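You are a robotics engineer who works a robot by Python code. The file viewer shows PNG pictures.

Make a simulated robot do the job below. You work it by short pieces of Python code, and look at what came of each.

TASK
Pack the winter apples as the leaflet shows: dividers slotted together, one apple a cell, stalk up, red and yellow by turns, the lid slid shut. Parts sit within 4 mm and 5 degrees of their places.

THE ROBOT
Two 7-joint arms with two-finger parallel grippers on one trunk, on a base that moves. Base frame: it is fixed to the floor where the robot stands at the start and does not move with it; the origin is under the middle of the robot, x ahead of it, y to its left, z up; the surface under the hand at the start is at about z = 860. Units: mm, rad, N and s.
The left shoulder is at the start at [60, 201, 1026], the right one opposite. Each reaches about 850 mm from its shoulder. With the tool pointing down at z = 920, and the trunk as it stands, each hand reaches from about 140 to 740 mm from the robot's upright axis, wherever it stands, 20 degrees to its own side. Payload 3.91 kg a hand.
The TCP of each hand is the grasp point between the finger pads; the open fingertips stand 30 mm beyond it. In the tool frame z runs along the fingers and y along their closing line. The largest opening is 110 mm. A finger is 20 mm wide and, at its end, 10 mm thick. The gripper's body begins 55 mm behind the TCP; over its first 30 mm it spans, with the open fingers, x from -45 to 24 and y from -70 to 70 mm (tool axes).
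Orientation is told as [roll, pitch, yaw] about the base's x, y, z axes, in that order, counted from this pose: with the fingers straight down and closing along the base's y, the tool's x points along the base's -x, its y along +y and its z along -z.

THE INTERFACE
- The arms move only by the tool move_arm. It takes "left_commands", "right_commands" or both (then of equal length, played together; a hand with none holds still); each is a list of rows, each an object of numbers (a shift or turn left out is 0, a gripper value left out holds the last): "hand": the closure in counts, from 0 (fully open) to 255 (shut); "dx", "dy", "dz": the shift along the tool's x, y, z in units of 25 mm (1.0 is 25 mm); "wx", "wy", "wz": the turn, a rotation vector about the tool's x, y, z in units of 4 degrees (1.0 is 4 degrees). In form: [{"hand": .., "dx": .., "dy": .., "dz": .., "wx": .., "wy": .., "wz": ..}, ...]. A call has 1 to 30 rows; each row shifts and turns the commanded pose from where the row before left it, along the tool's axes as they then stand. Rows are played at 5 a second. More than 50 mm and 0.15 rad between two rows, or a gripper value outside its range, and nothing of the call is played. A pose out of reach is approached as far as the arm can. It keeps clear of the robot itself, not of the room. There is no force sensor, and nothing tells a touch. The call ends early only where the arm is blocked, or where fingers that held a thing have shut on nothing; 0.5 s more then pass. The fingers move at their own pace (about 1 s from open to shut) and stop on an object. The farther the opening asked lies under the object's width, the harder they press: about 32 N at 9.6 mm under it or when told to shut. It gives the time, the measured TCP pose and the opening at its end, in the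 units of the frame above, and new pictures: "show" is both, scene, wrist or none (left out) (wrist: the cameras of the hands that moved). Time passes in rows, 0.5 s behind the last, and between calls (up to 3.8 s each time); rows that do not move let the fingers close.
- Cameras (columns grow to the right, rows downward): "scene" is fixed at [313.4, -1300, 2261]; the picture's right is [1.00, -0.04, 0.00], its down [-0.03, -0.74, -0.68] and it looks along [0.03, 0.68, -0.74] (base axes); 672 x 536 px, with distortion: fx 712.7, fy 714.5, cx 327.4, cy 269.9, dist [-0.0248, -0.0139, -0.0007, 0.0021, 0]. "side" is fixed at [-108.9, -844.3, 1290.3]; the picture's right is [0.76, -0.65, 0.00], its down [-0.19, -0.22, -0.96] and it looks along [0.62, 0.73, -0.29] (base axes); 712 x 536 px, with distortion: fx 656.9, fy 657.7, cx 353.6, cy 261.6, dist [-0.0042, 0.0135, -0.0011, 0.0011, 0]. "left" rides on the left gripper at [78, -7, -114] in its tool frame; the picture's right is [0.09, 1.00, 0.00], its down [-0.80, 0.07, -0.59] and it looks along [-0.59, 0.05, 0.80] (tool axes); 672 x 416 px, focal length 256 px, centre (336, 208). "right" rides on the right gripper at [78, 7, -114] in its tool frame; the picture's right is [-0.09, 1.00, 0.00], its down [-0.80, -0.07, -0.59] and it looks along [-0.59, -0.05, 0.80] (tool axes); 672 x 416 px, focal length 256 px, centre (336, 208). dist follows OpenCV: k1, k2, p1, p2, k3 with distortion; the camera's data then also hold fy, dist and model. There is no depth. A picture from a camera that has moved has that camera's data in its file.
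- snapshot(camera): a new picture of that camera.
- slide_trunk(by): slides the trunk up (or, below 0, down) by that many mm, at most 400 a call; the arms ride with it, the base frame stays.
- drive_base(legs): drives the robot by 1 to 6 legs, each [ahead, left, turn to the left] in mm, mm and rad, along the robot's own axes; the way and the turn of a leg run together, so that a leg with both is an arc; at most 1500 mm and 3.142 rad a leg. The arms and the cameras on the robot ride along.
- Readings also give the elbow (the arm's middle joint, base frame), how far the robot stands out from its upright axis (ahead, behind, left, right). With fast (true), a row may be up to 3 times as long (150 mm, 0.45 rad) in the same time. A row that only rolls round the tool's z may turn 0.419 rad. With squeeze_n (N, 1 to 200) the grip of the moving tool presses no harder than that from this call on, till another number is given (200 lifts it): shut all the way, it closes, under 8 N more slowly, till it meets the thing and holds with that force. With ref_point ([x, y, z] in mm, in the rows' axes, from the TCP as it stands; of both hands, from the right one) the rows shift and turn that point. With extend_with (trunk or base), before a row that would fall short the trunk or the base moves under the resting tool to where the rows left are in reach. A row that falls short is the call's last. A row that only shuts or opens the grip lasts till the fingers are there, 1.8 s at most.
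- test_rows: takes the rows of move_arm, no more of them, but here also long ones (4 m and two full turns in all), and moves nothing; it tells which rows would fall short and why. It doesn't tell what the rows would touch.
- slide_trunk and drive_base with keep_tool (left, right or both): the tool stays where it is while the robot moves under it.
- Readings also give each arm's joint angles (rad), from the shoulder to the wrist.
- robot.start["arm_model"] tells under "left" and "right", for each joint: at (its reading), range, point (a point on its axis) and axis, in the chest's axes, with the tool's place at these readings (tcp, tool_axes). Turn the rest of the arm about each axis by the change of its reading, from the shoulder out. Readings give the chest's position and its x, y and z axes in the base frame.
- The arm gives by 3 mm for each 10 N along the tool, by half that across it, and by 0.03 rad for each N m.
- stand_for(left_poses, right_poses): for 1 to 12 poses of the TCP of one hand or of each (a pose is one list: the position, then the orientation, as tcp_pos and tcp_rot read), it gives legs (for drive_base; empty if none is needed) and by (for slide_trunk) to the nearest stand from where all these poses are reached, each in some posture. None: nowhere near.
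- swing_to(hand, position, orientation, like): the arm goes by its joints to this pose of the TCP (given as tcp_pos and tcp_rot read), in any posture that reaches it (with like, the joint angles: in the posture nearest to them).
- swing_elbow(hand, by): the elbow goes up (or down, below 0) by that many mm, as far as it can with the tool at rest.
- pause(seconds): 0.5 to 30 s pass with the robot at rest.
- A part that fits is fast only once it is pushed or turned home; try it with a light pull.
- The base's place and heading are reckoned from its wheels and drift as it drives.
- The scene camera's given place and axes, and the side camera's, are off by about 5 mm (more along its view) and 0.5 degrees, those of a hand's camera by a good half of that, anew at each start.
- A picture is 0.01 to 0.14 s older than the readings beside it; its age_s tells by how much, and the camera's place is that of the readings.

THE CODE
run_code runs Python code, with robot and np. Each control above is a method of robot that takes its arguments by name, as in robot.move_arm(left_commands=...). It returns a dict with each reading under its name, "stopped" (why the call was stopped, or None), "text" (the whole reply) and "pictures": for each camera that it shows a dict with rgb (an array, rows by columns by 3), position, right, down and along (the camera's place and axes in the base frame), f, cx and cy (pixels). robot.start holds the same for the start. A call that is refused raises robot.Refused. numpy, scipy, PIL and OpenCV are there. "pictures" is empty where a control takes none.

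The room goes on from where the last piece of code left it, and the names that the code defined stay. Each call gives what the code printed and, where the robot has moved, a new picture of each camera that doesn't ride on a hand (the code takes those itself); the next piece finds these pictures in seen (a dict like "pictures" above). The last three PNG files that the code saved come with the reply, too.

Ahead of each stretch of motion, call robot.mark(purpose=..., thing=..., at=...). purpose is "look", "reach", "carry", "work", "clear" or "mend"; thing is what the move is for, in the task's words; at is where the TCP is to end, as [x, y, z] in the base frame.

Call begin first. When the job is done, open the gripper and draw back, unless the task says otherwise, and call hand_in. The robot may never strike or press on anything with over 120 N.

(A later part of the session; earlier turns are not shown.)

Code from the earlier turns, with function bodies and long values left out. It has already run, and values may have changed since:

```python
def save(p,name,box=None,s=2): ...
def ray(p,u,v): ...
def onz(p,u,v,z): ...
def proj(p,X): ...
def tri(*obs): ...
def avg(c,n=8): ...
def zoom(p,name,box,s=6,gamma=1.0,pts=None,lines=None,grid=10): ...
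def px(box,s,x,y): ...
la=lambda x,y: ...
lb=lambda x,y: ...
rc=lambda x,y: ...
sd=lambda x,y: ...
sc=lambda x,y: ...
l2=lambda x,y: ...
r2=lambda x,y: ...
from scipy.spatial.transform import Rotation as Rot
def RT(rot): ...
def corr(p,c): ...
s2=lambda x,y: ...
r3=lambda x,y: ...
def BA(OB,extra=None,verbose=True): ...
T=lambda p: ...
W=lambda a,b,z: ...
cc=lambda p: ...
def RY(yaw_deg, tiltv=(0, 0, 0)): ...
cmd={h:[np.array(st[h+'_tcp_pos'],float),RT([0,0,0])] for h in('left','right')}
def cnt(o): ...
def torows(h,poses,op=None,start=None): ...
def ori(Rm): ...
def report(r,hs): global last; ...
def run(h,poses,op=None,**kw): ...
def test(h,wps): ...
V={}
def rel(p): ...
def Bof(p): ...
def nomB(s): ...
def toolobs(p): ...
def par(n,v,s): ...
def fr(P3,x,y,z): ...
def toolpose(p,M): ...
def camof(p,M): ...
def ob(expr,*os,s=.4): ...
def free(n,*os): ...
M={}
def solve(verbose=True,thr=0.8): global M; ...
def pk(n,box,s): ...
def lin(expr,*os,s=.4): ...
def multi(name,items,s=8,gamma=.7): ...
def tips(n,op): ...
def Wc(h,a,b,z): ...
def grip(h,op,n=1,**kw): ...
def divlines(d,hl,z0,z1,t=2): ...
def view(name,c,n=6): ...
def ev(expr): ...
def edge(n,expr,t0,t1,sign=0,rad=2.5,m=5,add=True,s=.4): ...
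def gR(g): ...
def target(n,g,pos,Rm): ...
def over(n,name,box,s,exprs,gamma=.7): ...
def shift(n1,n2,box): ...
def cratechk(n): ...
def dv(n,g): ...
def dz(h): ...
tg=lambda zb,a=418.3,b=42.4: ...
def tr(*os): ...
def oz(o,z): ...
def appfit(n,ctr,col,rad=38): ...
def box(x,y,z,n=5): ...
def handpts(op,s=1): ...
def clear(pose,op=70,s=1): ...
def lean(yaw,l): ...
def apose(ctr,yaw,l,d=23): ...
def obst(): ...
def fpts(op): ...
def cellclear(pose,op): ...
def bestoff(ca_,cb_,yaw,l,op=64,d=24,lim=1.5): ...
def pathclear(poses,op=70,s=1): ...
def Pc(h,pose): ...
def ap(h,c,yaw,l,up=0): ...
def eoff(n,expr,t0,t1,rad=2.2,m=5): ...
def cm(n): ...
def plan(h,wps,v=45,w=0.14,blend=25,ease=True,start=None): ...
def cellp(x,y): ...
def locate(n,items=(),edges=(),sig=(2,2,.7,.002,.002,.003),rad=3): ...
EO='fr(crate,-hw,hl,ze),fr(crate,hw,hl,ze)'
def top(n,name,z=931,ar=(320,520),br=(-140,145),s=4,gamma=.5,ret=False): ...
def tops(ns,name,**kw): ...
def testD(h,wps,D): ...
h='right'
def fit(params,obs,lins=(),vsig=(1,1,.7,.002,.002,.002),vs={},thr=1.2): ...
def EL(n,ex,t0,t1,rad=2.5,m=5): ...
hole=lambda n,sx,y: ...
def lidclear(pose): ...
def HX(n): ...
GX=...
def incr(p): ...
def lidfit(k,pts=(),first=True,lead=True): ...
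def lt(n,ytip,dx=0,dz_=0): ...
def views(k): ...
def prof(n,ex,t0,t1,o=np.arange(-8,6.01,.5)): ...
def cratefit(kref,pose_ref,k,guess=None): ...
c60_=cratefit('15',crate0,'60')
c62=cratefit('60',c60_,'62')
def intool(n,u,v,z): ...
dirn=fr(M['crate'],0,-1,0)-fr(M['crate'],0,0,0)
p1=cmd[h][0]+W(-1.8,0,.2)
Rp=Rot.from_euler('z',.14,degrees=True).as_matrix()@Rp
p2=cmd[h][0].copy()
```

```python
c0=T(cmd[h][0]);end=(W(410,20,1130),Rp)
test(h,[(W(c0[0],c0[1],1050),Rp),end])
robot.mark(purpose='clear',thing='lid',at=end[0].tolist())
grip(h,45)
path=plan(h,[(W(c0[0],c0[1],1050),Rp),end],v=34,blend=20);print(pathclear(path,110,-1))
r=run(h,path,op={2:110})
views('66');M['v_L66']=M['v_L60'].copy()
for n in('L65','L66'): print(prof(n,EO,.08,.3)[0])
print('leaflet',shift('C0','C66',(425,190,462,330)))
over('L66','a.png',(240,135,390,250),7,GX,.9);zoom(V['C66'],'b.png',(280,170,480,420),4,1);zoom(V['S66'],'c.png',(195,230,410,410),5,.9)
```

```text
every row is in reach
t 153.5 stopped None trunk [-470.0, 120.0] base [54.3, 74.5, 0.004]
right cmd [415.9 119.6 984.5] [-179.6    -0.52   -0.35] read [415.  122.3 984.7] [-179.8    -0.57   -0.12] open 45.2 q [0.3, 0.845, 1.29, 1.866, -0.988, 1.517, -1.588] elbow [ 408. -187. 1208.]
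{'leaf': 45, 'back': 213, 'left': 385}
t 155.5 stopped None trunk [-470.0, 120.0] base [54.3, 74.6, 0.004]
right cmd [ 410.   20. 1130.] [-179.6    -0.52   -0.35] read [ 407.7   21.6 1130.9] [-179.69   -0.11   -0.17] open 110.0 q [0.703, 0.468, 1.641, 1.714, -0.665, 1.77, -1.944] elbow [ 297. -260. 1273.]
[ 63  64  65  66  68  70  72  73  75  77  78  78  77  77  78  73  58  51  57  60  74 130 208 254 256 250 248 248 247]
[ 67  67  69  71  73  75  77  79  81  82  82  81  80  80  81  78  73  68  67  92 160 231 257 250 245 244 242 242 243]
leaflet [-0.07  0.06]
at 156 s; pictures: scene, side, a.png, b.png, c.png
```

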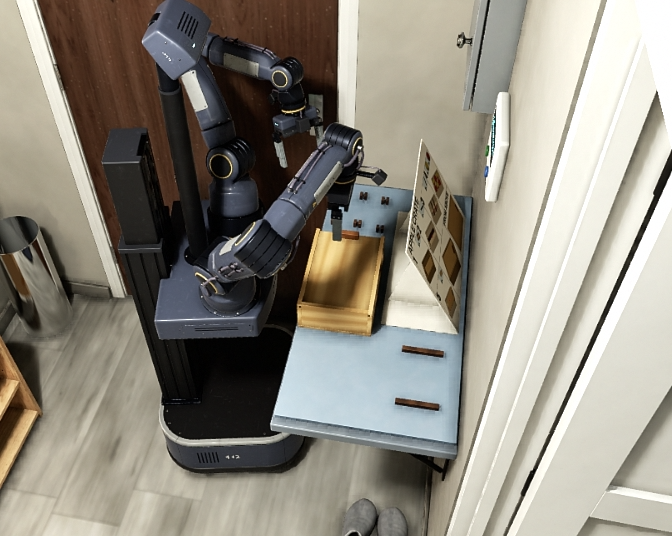

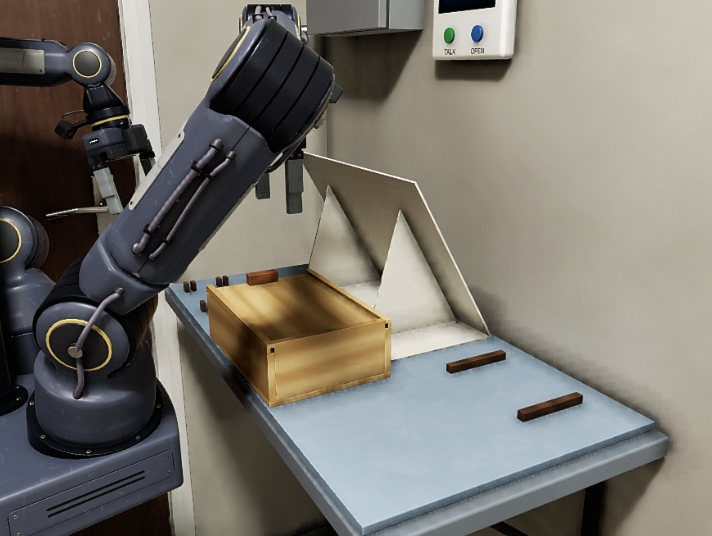

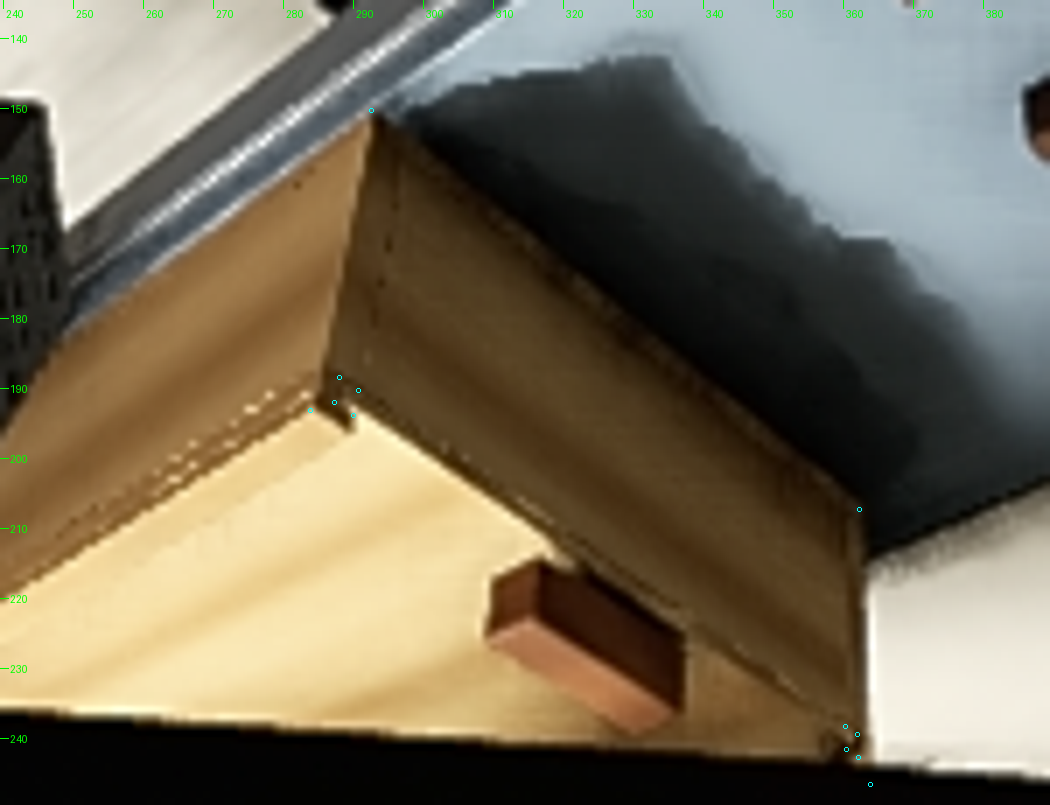

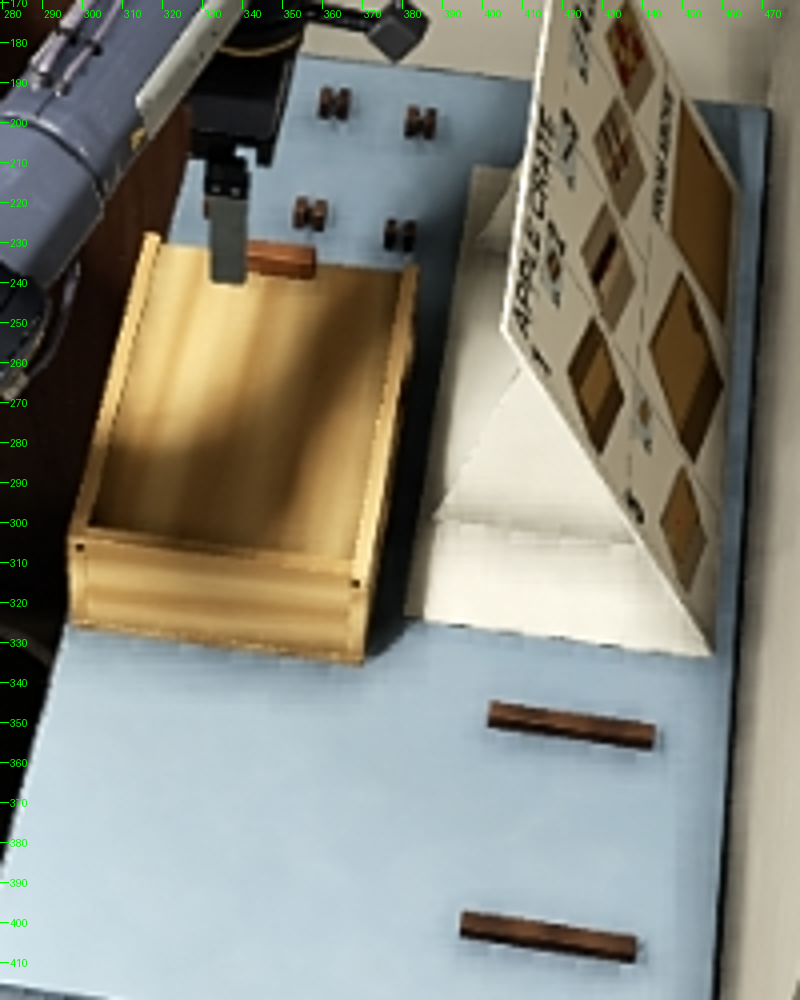

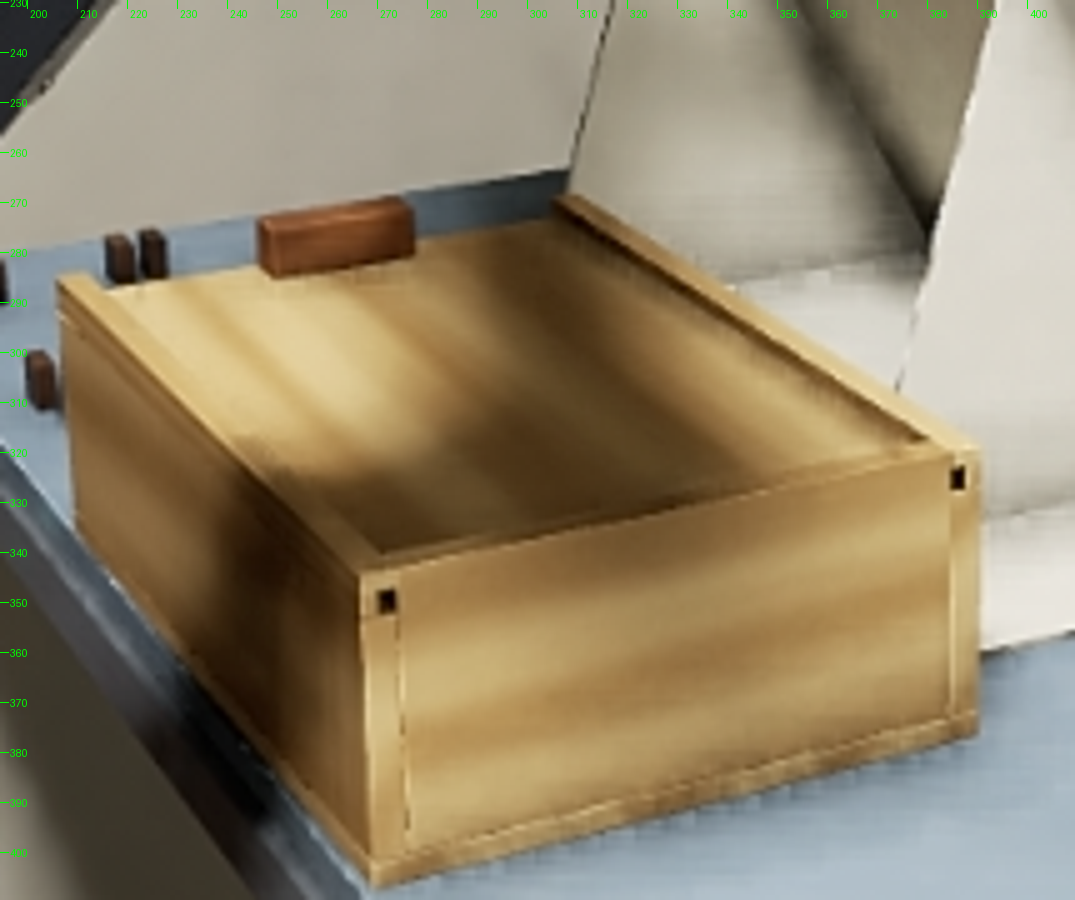

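Request:
hand_in()

```text
Handed in.
```

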